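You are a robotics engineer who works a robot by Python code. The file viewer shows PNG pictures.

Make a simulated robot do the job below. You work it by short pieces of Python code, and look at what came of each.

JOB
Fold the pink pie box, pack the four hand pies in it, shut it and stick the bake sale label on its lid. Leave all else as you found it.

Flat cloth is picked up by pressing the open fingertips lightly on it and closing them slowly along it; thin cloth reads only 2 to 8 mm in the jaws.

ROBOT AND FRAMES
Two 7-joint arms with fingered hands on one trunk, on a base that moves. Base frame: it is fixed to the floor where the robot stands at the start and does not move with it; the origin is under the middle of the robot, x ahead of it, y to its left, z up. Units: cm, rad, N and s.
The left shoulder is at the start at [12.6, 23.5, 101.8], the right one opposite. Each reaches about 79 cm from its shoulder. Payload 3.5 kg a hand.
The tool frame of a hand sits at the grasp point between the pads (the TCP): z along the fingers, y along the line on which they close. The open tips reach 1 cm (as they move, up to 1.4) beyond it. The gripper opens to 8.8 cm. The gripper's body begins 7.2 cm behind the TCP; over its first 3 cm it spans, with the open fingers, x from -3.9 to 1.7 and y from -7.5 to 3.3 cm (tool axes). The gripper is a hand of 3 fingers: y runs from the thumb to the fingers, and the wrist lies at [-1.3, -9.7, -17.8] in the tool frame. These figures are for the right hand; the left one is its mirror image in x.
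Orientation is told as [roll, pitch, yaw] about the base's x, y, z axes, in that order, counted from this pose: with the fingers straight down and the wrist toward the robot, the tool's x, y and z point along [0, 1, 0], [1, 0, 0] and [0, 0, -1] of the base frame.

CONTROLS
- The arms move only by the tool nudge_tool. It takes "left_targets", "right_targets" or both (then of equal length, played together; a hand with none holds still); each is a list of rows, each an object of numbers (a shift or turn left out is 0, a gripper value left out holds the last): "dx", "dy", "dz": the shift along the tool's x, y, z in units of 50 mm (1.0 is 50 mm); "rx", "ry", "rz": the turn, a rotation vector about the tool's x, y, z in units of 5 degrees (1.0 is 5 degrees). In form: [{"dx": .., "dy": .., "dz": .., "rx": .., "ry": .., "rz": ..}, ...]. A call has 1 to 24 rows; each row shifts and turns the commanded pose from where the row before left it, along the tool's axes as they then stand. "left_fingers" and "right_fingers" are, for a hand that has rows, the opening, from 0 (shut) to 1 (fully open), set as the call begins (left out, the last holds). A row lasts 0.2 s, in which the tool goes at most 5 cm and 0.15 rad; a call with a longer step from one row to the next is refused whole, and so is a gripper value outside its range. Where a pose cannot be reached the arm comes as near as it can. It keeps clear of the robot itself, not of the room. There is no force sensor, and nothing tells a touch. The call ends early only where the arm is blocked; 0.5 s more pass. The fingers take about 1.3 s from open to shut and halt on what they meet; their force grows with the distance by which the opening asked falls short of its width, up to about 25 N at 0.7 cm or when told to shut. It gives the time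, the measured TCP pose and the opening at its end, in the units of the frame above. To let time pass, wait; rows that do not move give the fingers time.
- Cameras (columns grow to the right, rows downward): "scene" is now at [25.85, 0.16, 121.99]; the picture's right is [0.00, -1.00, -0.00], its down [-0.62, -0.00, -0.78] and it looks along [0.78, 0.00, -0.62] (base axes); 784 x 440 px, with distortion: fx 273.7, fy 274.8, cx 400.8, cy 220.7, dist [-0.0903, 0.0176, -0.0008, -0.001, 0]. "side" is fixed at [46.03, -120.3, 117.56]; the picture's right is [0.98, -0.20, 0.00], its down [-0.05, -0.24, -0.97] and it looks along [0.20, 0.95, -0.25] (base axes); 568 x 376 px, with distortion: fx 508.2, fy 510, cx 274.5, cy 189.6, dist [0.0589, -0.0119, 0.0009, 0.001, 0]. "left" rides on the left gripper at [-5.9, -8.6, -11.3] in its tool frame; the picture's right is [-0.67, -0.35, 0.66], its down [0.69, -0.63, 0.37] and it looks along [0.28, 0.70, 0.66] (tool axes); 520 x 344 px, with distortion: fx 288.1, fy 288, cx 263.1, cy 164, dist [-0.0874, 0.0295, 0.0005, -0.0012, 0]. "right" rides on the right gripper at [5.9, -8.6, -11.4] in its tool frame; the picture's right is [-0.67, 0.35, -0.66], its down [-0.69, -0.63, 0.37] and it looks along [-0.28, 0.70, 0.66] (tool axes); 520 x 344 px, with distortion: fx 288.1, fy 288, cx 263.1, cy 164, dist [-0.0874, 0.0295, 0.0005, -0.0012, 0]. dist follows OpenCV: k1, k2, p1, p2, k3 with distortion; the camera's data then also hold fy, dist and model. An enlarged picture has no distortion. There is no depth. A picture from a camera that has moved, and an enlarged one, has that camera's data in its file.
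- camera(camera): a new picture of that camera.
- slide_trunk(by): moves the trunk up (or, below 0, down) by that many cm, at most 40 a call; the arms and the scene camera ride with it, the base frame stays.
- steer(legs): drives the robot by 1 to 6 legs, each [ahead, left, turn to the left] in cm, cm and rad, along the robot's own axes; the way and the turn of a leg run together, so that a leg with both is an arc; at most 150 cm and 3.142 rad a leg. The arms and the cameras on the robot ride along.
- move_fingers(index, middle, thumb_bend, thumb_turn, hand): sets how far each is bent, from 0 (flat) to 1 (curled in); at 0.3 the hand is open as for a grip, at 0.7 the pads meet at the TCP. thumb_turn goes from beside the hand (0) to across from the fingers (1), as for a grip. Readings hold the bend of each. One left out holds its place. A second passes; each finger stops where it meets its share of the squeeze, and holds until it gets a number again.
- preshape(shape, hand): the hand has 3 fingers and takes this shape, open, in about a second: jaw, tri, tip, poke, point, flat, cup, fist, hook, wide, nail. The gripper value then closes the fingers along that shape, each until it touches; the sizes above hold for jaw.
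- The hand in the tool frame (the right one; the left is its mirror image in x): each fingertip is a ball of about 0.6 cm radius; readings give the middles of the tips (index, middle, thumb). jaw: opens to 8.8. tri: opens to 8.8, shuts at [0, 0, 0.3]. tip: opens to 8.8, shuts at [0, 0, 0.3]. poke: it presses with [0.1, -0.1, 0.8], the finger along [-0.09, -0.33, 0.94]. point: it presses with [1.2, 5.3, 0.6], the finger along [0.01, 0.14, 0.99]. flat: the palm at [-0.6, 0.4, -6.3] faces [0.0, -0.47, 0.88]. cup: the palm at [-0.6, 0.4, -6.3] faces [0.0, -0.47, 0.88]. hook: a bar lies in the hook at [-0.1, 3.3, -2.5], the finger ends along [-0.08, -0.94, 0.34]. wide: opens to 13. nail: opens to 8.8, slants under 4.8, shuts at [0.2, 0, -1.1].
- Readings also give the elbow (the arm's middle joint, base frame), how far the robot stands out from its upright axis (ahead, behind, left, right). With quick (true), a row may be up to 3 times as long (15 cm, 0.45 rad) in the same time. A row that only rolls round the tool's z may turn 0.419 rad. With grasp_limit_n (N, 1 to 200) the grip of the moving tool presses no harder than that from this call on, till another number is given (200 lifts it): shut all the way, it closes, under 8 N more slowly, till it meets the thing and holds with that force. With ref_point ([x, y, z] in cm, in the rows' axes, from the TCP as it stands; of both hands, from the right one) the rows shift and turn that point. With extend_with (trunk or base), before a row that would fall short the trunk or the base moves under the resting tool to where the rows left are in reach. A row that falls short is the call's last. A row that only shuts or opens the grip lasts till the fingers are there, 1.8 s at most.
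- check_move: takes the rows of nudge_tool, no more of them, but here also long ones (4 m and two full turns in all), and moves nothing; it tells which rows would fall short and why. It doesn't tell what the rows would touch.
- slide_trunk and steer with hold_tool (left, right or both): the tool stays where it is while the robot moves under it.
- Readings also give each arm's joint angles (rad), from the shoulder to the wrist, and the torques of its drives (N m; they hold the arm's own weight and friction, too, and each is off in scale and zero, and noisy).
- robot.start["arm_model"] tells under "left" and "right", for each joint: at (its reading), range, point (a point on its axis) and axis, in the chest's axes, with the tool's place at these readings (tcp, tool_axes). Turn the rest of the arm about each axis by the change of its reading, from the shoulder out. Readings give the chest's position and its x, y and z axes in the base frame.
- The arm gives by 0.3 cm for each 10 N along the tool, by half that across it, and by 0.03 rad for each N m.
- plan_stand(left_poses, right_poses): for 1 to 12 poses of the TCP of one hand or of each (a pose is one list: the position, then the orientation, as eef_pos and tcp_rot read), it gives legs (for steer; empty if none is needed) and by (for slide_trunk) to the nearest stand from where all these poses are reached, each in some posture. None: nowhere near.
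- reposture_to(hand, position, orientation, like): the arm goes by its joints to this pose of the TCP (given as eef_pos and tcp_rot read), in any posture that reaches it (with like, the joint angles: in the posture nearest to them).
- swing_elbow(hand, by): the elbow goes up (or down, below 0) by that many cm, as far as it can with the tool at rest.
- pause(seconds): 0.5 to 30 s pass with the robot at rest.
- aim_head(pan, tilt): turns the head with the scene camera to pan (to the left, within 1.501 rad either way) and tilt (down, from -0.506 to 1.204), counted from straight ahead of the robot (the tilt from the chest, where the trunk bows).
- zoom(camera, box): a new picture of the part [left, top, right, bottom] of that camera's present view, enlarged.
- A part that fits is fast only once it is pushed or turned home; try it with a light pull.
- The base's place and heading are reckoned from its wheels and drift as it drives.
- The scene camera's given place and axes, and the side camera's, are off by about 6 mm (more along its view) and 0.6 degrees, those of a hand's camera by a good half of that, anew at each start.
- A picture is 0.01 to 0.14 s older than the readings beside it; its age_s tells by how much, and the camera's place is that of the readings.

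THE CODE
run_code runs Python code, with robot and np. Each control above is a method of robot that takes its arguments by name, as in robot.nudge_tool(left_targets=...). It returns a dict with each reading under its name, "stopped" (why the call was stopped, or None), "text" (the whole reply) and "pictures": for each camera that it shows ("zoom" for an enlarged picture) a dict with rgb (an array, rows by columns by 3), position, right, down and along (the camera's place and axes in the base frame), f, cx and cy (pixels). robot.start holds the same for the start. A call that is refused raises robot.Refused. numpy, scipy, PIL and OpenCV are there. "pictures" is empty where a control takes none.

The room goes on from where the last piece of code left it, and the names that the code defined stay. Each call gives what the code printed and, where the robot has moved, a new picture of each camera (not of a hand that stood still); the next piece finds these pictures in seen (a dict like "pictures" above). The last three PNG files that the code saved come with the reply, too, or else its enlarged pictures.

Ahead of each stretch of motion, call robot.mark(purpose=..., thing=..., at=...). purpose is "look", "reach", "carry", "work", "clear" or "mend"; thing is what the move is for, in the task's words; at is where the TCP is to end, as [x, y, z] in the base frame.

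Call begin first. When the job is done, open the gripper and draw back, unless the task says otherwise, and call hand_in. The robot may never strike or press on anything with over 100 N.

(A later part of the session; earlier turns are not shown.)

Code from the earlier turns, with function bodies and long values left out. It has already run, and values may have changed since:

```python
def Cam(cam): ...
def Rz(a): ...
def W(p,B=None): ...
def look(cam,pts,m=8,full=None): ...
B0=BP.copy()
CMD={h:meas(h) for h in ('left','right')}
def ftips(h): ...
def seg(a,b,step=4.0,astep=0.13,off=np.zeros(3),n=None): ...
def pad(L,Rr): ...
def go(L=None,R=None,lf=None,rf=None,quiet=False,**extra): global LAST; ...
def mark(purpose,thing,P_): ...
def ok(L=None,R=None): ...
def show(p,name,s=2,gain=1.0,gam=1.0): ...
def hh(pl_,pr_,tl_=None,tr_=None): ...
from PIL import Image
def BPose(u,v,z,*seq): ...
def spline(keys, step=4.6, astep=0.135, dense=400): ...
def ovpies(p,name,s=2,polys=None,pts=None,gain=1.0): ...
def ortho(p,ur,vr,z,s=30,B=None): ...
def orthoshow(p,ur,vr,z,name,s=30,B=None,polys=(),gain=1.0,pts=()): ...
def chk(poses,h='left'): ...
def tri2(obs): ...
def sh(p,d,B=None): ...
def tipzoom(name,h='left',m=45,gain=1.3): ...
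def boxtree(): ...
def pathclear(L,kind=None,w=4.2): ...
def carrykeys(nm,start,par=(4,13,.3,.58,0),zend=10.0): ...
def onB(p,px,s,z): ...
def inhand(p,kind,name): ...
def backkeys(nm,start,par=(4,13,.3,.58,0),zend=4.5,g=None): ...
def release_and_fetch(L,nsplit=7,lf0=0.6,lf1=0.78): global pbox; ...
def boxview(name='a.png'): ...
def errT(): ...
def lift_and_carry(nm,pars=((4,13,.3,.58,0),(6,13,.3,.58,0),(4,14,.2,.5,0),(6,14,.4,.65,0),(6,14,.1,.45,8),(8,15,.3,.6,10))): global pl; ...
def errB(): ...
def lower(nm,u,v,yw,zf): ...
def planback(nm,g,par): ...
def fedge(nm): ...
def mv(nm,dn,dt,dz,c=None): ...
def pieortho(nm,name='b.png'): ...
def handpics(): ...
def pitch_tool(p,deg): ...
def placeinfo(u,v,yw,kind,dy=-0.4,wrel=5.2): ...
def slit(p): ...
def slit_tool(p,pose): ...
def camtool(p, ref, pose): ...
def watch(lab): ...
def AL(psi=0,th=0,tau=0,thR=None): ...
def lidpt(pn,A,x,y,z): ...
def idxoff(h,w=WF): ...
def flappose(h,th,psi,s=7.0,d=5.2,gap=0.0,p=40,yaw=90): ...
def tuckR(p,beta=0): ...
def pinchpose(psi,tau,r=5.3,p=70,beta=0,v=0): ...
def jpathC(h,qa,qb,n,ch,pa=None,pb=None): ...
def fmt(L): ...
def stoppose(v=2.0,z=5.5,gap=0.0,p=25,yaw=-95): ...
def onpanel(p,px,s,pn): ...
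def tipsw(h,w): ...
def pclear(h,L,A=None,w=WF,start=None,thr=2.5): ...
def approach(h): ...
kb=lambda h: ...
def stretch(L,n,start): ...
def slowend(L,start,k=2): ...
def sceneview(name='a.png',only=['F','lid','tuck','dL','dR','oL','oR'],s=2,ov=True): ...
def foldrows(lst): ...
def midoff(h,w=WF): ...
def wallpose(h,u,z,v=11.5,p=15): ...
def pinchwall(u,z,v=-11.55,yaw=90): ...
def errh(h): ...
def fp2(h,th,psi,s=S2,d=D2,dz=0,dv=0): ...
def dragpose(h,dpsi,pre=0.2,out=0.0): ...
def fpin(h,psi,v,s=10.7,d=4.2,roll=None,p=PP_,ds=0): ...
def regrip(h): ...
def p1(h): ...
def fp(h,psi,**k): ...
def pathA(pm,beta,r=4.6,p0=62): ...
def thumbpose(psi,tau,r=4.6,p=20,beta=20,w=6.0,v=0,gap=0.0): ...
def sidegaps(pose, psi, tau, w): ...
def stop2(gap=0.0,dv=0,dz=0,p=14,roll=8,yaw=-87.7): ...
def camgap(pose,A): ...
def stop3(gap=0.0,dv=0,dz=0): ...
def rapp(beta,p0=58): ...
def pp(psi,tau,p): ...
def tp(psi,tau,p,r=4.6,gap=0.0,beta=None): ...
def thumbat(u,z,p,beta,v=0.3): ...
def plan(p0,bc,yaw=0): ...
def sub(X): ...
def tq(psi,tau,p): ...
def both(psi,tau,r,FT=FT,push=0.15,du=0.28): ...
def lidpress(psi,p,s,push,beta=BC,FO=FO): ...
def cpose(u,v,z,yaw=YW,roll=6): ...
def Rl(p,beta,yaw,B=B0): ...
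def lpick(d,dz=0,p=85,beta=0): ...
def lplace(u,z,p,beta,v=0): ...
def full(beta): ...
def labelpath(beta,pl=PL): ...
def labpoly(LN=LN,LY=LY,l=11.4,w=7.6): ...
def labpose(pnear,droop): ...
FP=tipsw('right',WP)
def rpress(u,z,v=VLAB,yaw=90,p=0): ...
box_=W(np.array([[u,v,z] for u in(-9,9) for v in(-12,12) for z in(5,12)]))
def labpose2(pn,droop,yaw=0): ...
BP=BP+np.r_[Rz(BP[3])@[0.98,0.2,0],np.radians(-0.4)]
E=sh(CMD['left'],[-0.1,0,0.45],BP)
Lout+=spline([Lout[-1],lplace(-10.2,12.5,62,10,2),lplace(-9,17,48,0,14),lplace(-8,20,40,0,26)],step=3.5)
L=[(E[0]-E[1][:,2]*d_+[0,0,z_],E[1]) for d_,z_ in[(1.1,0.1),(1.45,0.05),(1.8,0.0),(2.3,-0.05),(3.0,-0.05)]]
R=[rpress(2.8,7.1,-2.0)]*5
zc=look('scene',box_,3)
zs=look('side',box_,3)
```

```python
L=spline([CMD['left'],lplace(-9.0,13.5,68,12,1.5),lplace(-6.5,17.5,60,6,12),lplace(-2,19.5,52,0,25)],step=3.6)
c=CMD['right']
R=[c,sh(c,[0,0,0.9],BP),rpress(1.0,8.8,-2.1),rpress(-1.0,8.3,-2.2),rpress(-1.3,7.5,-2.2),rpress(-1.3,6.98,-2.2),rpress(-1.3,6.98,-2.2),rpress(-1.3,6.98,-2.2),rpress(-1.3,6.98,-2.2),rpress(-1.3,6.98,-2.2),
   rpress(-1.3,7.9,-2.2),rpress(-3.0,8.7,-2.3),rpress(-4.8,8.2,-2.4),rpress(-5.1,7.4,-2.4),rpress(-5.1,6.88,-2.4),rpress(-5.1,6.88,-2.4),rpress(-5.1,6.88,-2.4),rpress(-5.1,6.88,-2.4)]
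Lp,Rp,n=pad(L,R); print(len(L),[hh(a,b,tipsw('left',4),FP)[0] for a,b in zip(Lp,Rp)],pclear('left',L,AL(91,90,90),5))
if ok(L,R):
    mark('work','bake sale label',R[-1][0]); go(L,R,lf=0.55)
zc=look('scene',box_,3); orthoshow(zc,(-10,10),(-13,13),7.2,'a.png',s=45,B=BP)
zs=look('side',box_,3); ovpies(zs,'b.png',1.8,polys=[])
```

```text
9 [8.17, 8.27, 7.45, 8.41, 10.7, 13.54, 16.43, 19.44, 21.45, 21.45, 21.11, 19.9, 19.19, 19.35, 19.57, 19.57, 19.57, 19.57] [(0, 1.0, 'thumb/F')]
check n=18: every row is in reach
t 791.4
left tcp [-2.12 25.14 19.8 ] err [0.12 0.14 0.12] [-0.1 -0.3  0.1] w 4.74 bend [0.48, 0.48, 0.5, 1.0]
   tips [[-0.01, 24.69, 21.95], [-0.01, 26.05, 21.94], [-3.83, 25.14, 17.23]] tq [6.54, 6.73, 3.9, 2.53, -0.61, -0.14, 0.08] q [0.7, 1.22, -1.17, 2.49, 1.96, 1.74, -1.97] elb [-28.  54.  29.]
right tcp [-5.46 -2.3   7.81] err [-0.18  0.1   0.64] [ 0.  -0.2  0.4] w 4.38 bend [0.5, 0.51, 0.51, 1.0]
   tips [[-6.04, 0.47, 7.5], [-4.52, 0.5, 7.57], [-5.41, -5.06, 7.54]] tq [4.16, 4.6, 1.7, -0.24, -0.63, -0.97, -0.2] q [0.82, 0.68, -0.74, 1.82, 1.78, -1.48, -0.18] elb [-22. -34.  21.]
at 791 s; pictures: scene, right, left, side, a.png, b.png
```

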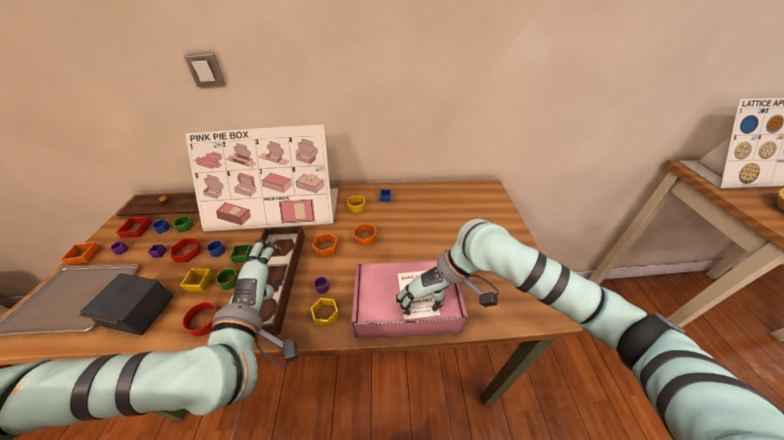

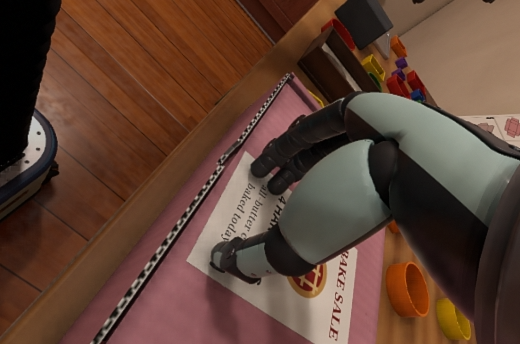

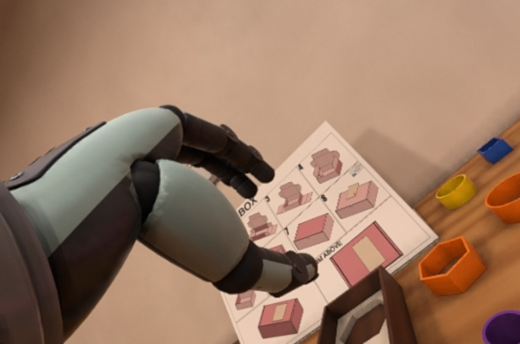

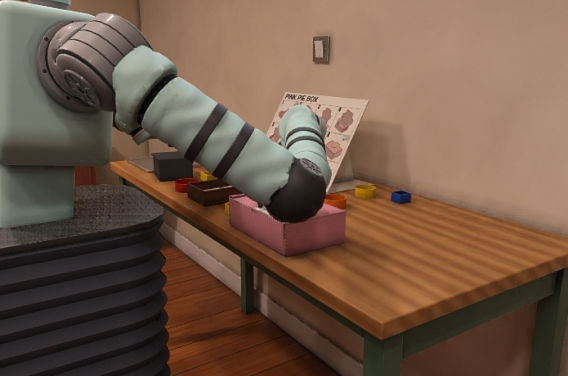

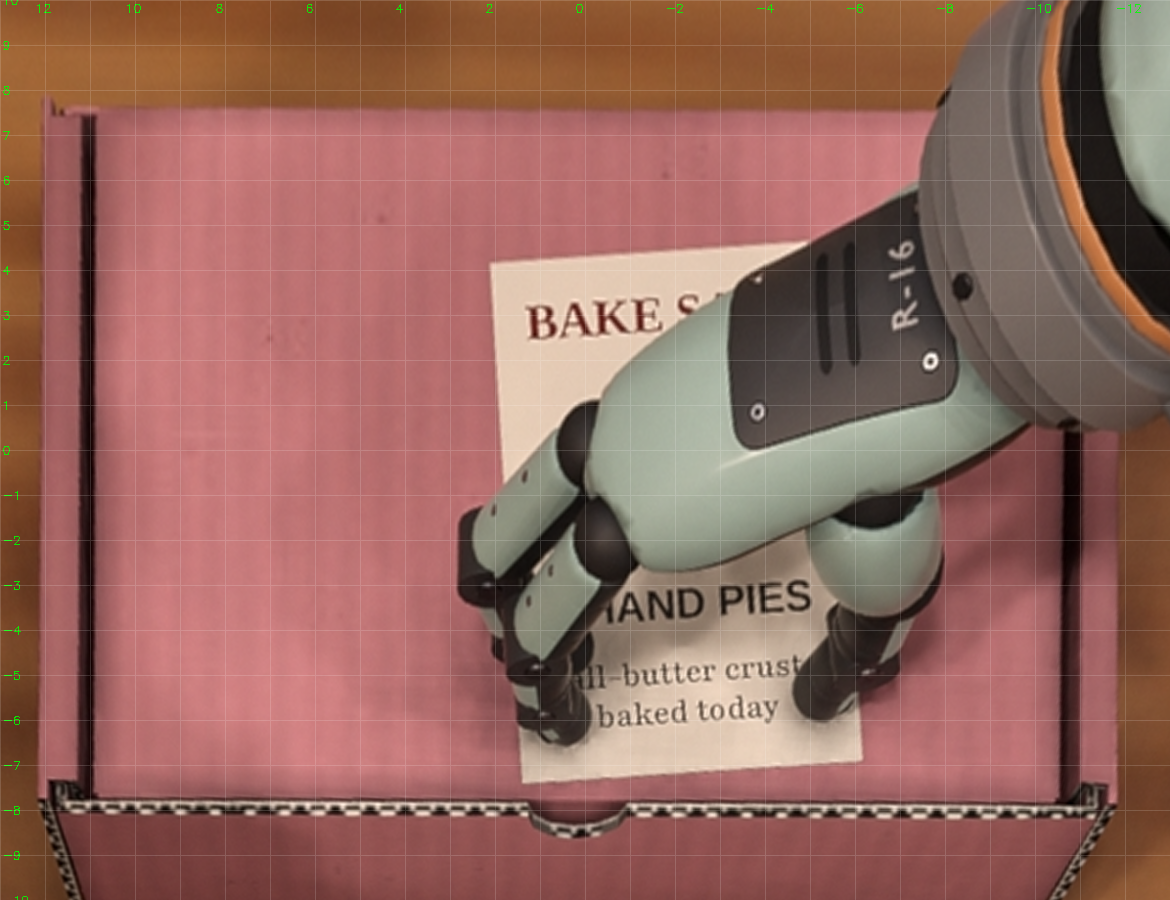

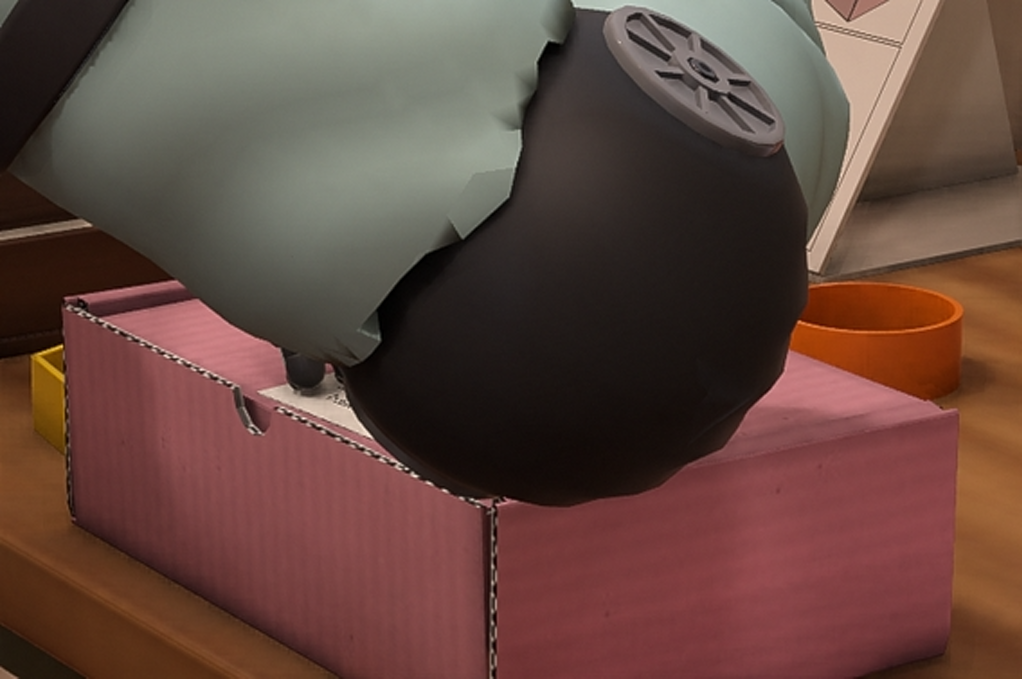

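```python
c=CMD['right']
R=[sh(c,[0,0,0.8],BP),rpress(-5.4,8.5,-2.4),rpress(-5.6,8.3,-2.4),rpress(-5.6,7.6,-2.4),rpress(-5.6,7.12,-2.4)]
R+=seg(R[-1],rpress(3.3,7.36,-1.9),n=8)
mark('work','bake sale label',R[-1][0])
R2=[rpress(3.4,8.4,-1.9)]+spline([rpress(3.4,8.4,-1.9),rpress(3.0,12,-4,88,3),BPose(-1,-14,18,'y',-18,'z',72),BPose(-4,-22,20,'y',-30,'z',55)],step=3.2)
if ok(None,R+R2):
    g1=go(None,R,rf=0.18)
    if g1:
        mark('clear','pie box',R2[-1][0]); go(None,R2[:1],quiet=True); go(None,R2[1:],rf=0.8)
zc=look('scene',W(np.array([[u,v,z] for u in(-10,14) for v in(-13,13) for z in(0,9)])),3); orthoshow(zc,(-10,14),(-13,13),7.2,'a.png',s=42,B=BP)
zs=look('side',W(np.array([[u,v,z] for u in(-9,12) for v in(-12,12) for z in(0,9)])),3); ovpies(zs,'b.png',1.8,polys=[])
pr=Cam('right'); ovpies(pr,'c.png',2,polys=[],gain=1.2)
```

```text
check n=22: every row is in reach
t 794.4
left tcp [-2.09 25.13 19.77] err [0.15 0.13 0.09] [-0.1 -0.3  0.1] w 4.74 bend [0.48, 0.48, 0.5, 1.0]
   tips [[0.02, 24.68, 21.92], [0.02, 26.04, 21.91], [-3.8, 25.13, 17.2]] tq [6.27, 6.96, 4.18, 2.76, -0.57, -0.21, 0.13] q [0.69, 1.22, -1.17, 2.49, 1.96, 1.74, -1.97] elb [-28.  54.  29.]
right tcp [ 2.79 -1.89  8.05] err [-0.33  0.01  0.4 ] [0.3 0.  0.3] w 1.43 bend [0.63, 0.63, 0.63, 1.0]
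   tips [[2.2, -0.61, 7.64], [3.6, -0.5, 7.76], [2.91, -3.35, 7.74]] tq [7.36, 4.42, 3.22, 1.66, -0.53, -0.14, -0.17] q [0.98, 0.55, -0.71, 1.42, 1.87, -1.54, -0.39] elb [-18. -30.  23.]
t 797.3
left tcp [-1.98 24.99 19.85] err [ 0.26 -0.01  0.17] [-0.  -0.3  0.2] w 4.74 bend [0.48, 0.48, 0.5, 1.0]
   tips [[0.13, 24.53, 22.0], [0.14, 25.89, 21.99], [-3.69, 24.99, 17.28]] tq [6.17, 6.51, 4.21, 2.8, -0.64, -0.16, 0.09] q [0.7, 1.22, -1.17, 2.49, 1.96, 1.74, -1.97] elb [-28.  54.  29.]
right tcp [ -3.84 -21.95  20.26] err [0.16 0.05 0.26] [0.  0.3 0. ] w 7.17 bend [0.38, 0.38, 0.38, 0.99]
   tips [[-2.13, -18.57, 22.02], [-0.95, -19.35, 21.95], [-5.89, -24.87, 17.92]] tq [3.72, 8.8, 4.59, 2.7, 0.24, 0.37, 0.04] q [0.18, 1.01, 0.09, 2.04, 2.05, -1.1, -0.36] elb [-39. -45.  22.]
at 797 s; pictures: scene, right, side, a.png, b.png, c.png
```

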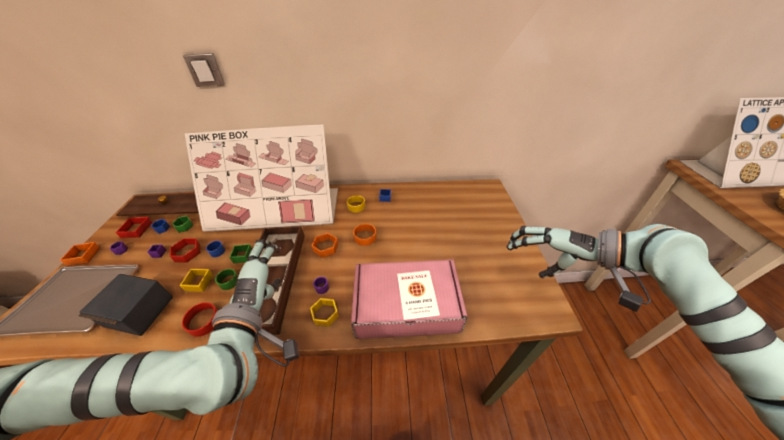

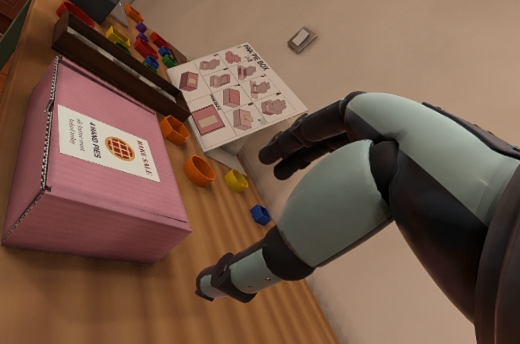

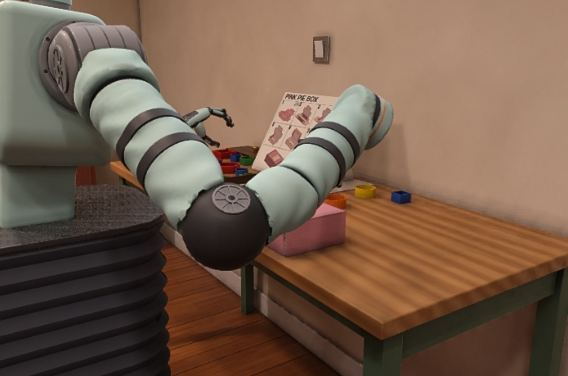

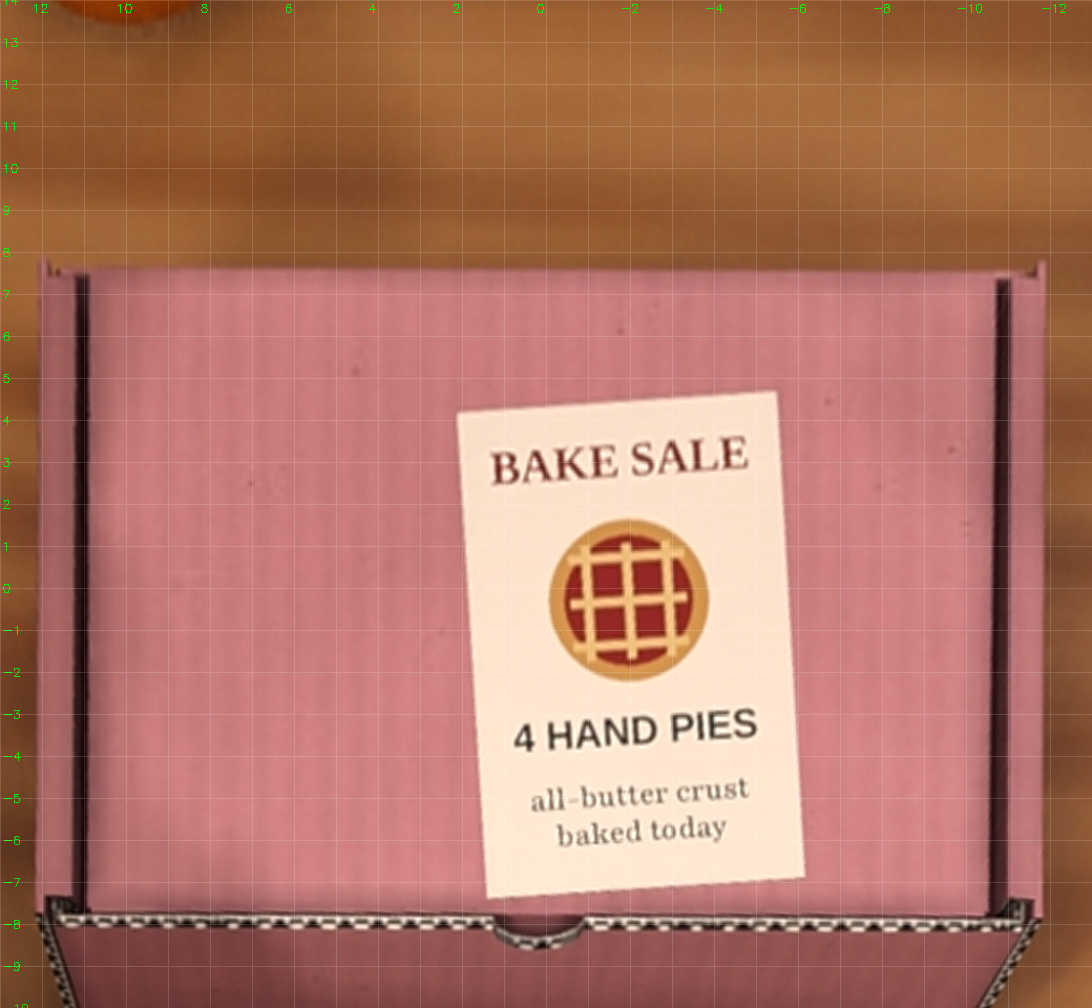

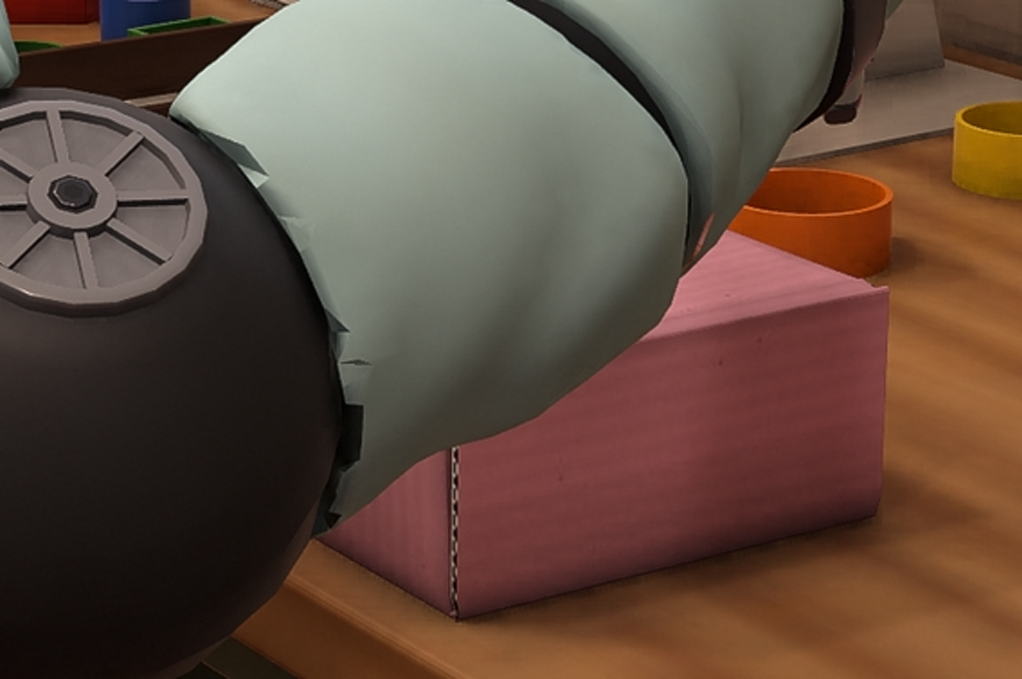

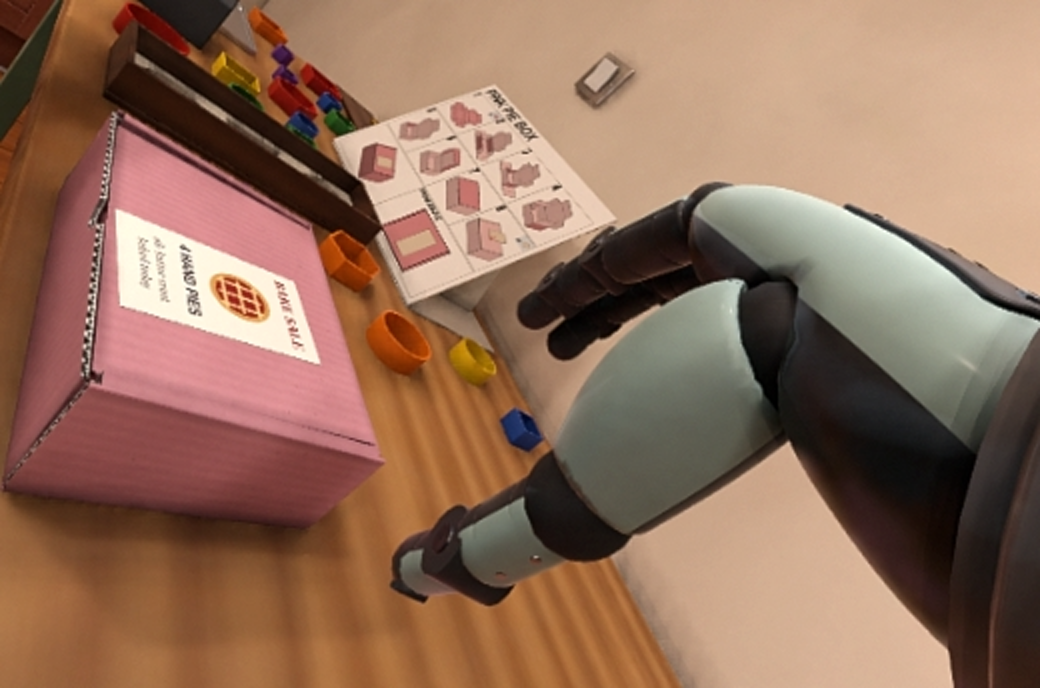

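```python
LAST=robot.pause(seconds=5)
zr=look('right',W(np.array([[u,v,z] for u in(-9,8) for v in(-12,12) for z in(5,8)])),6); show(zr,'a.png',2,1.3)
p0=robot.start['pictures']['scene']; print([k for k in p0 if k!='rgb'])
p1=Cam('scene')
try:
    im0=ortho(p0,(-20,45),(-30,116),1.2,10,B0)
except Exception as ex:
    print(ex); p0=dict(p1,**{k:p0[k] for k in p0}); im0=ortho(p0,(-20,45),(-30,116),1.2,10,B0)
im1=ortho(p1,(-20,45),(-30,116),1.2,10,B0)
Image.fromarray(np.clip(np.vstack([im0,im1]),0,255).astype(np.uint8)).save('b.png')
zc=look('scene',W(np.array([[u,v,z] for u in(-10,14) for v in(-13,24) for z in(0,9)])),3); show(zc,'c.png',1.6,1.0)
```

```text
['position', 'right', 'down', 'along', 'f', 'cx', 'cy', 'fy', 'dist', 'model', 'age_s']
at 802 s; pictures: scene, side, a.png, b.png, c.png
```

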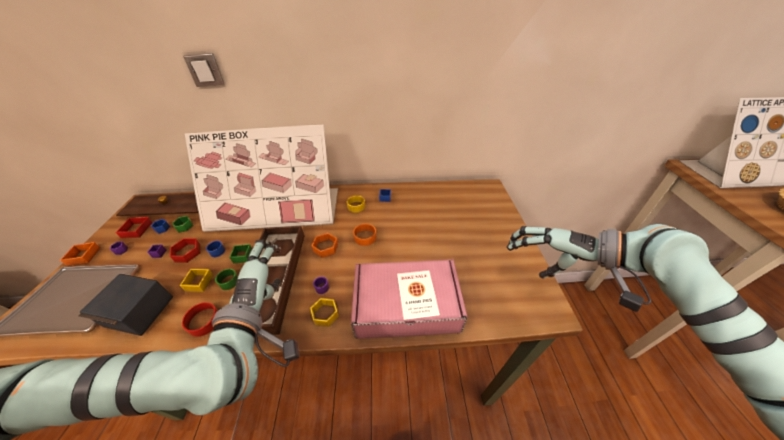

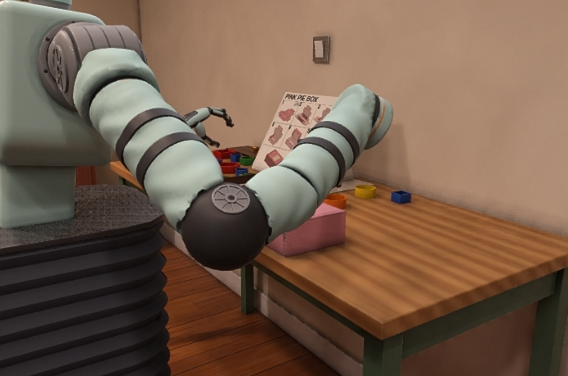

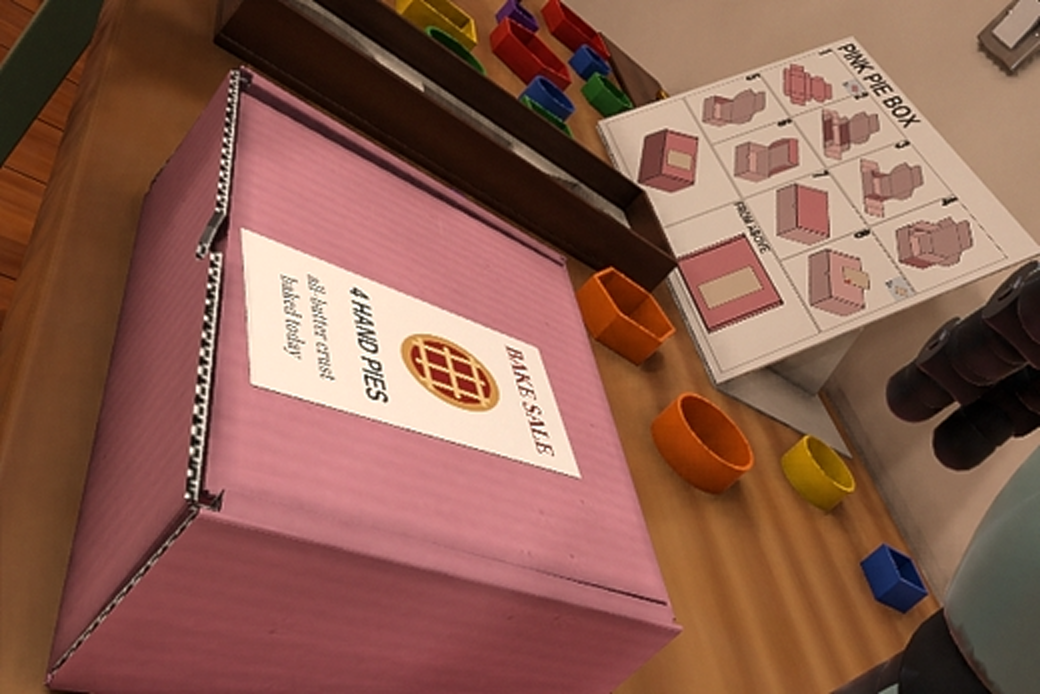

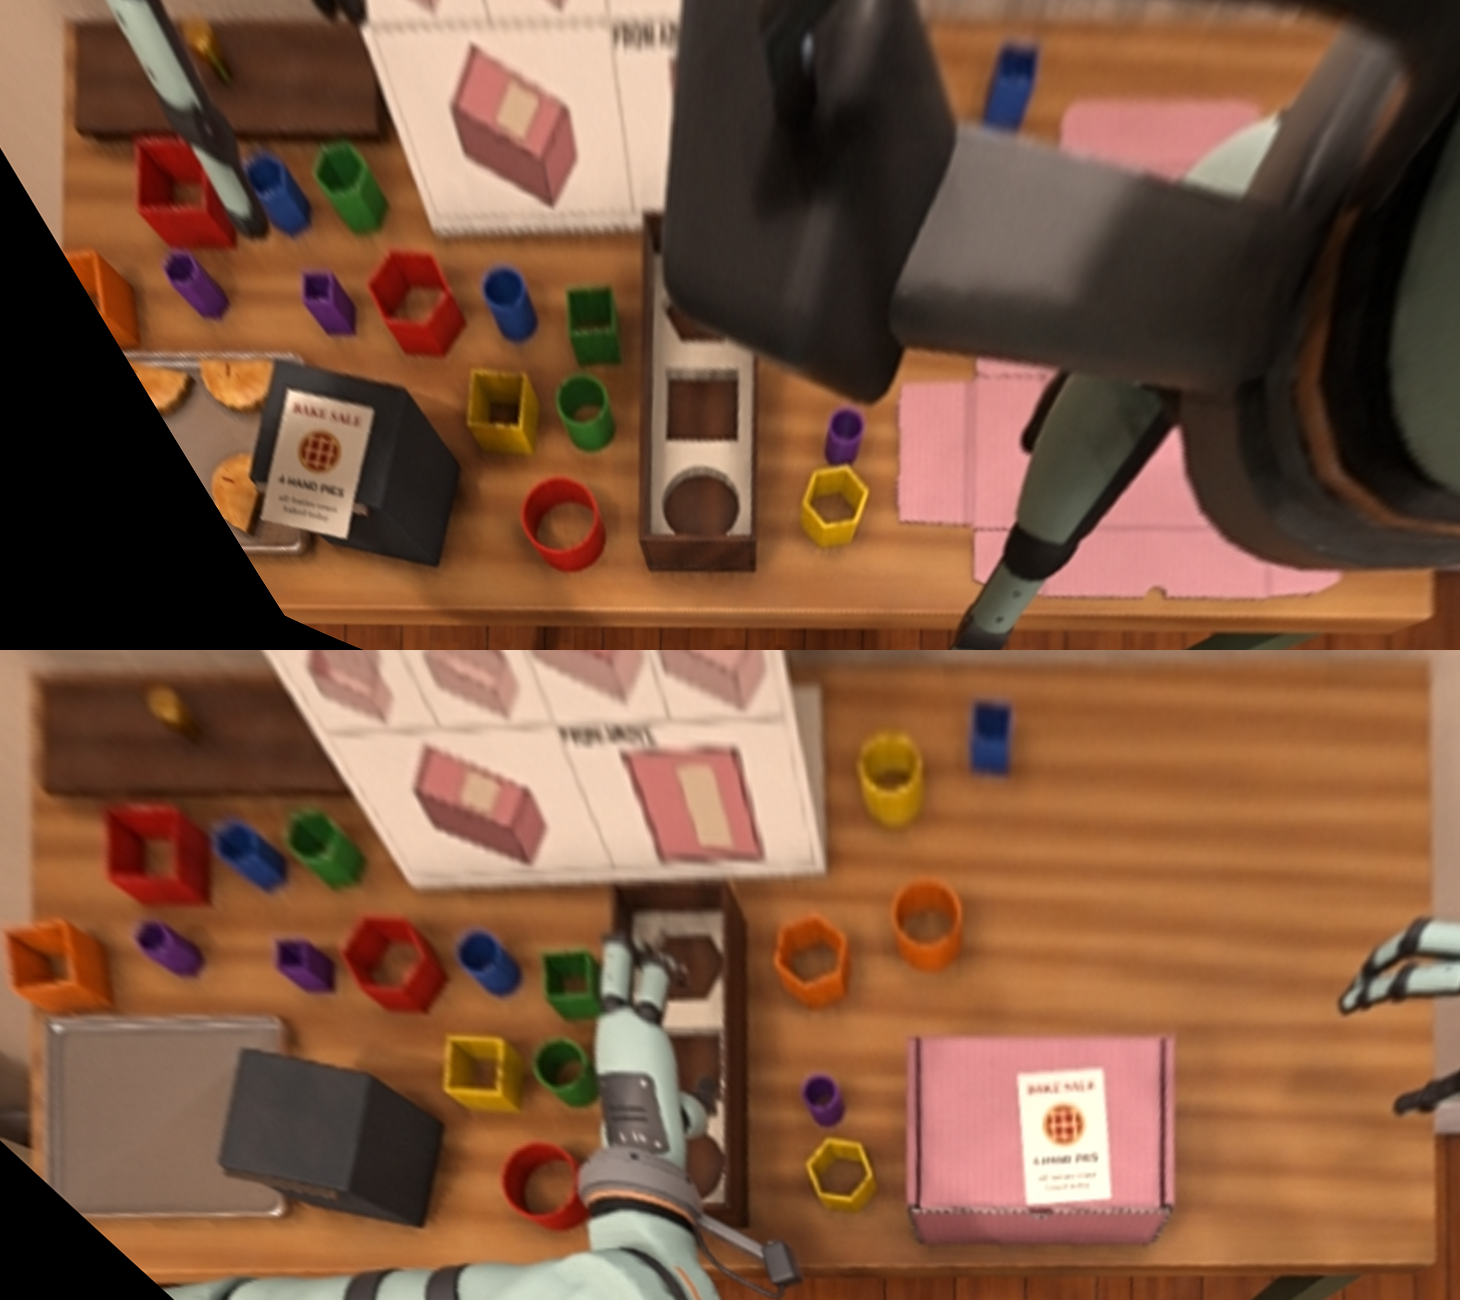

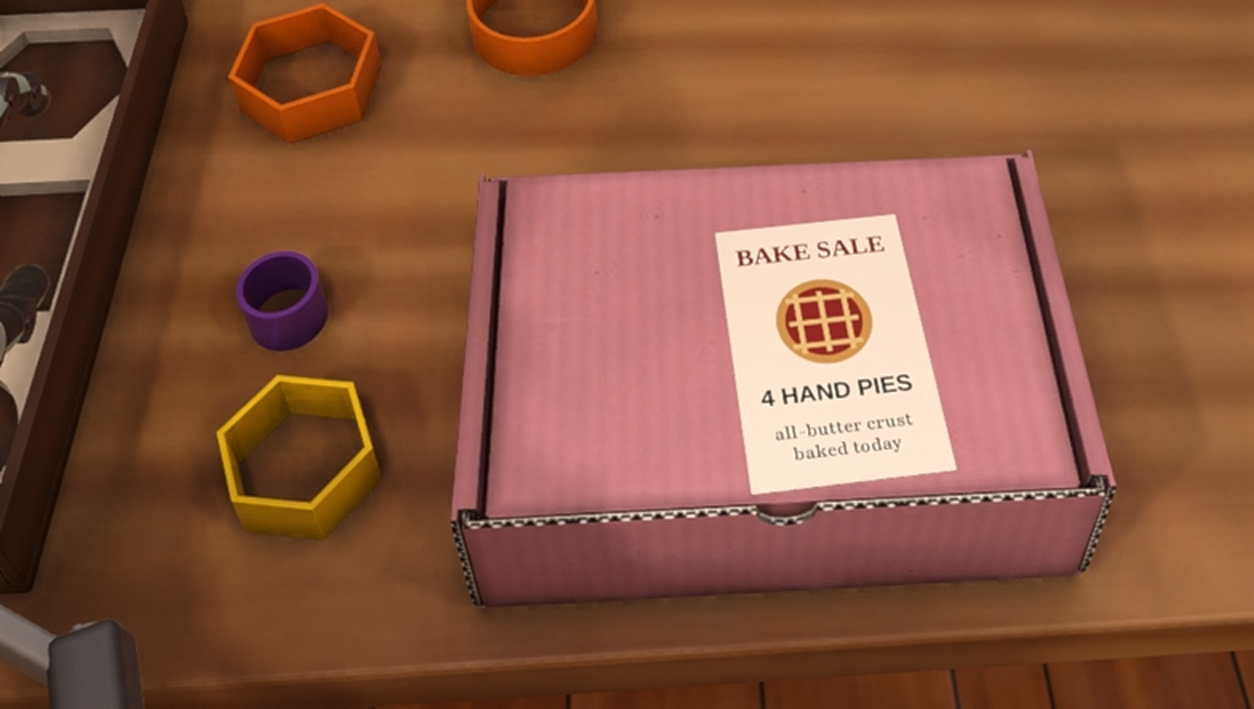

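Request:
hand_in()

```text
Handed in.
```

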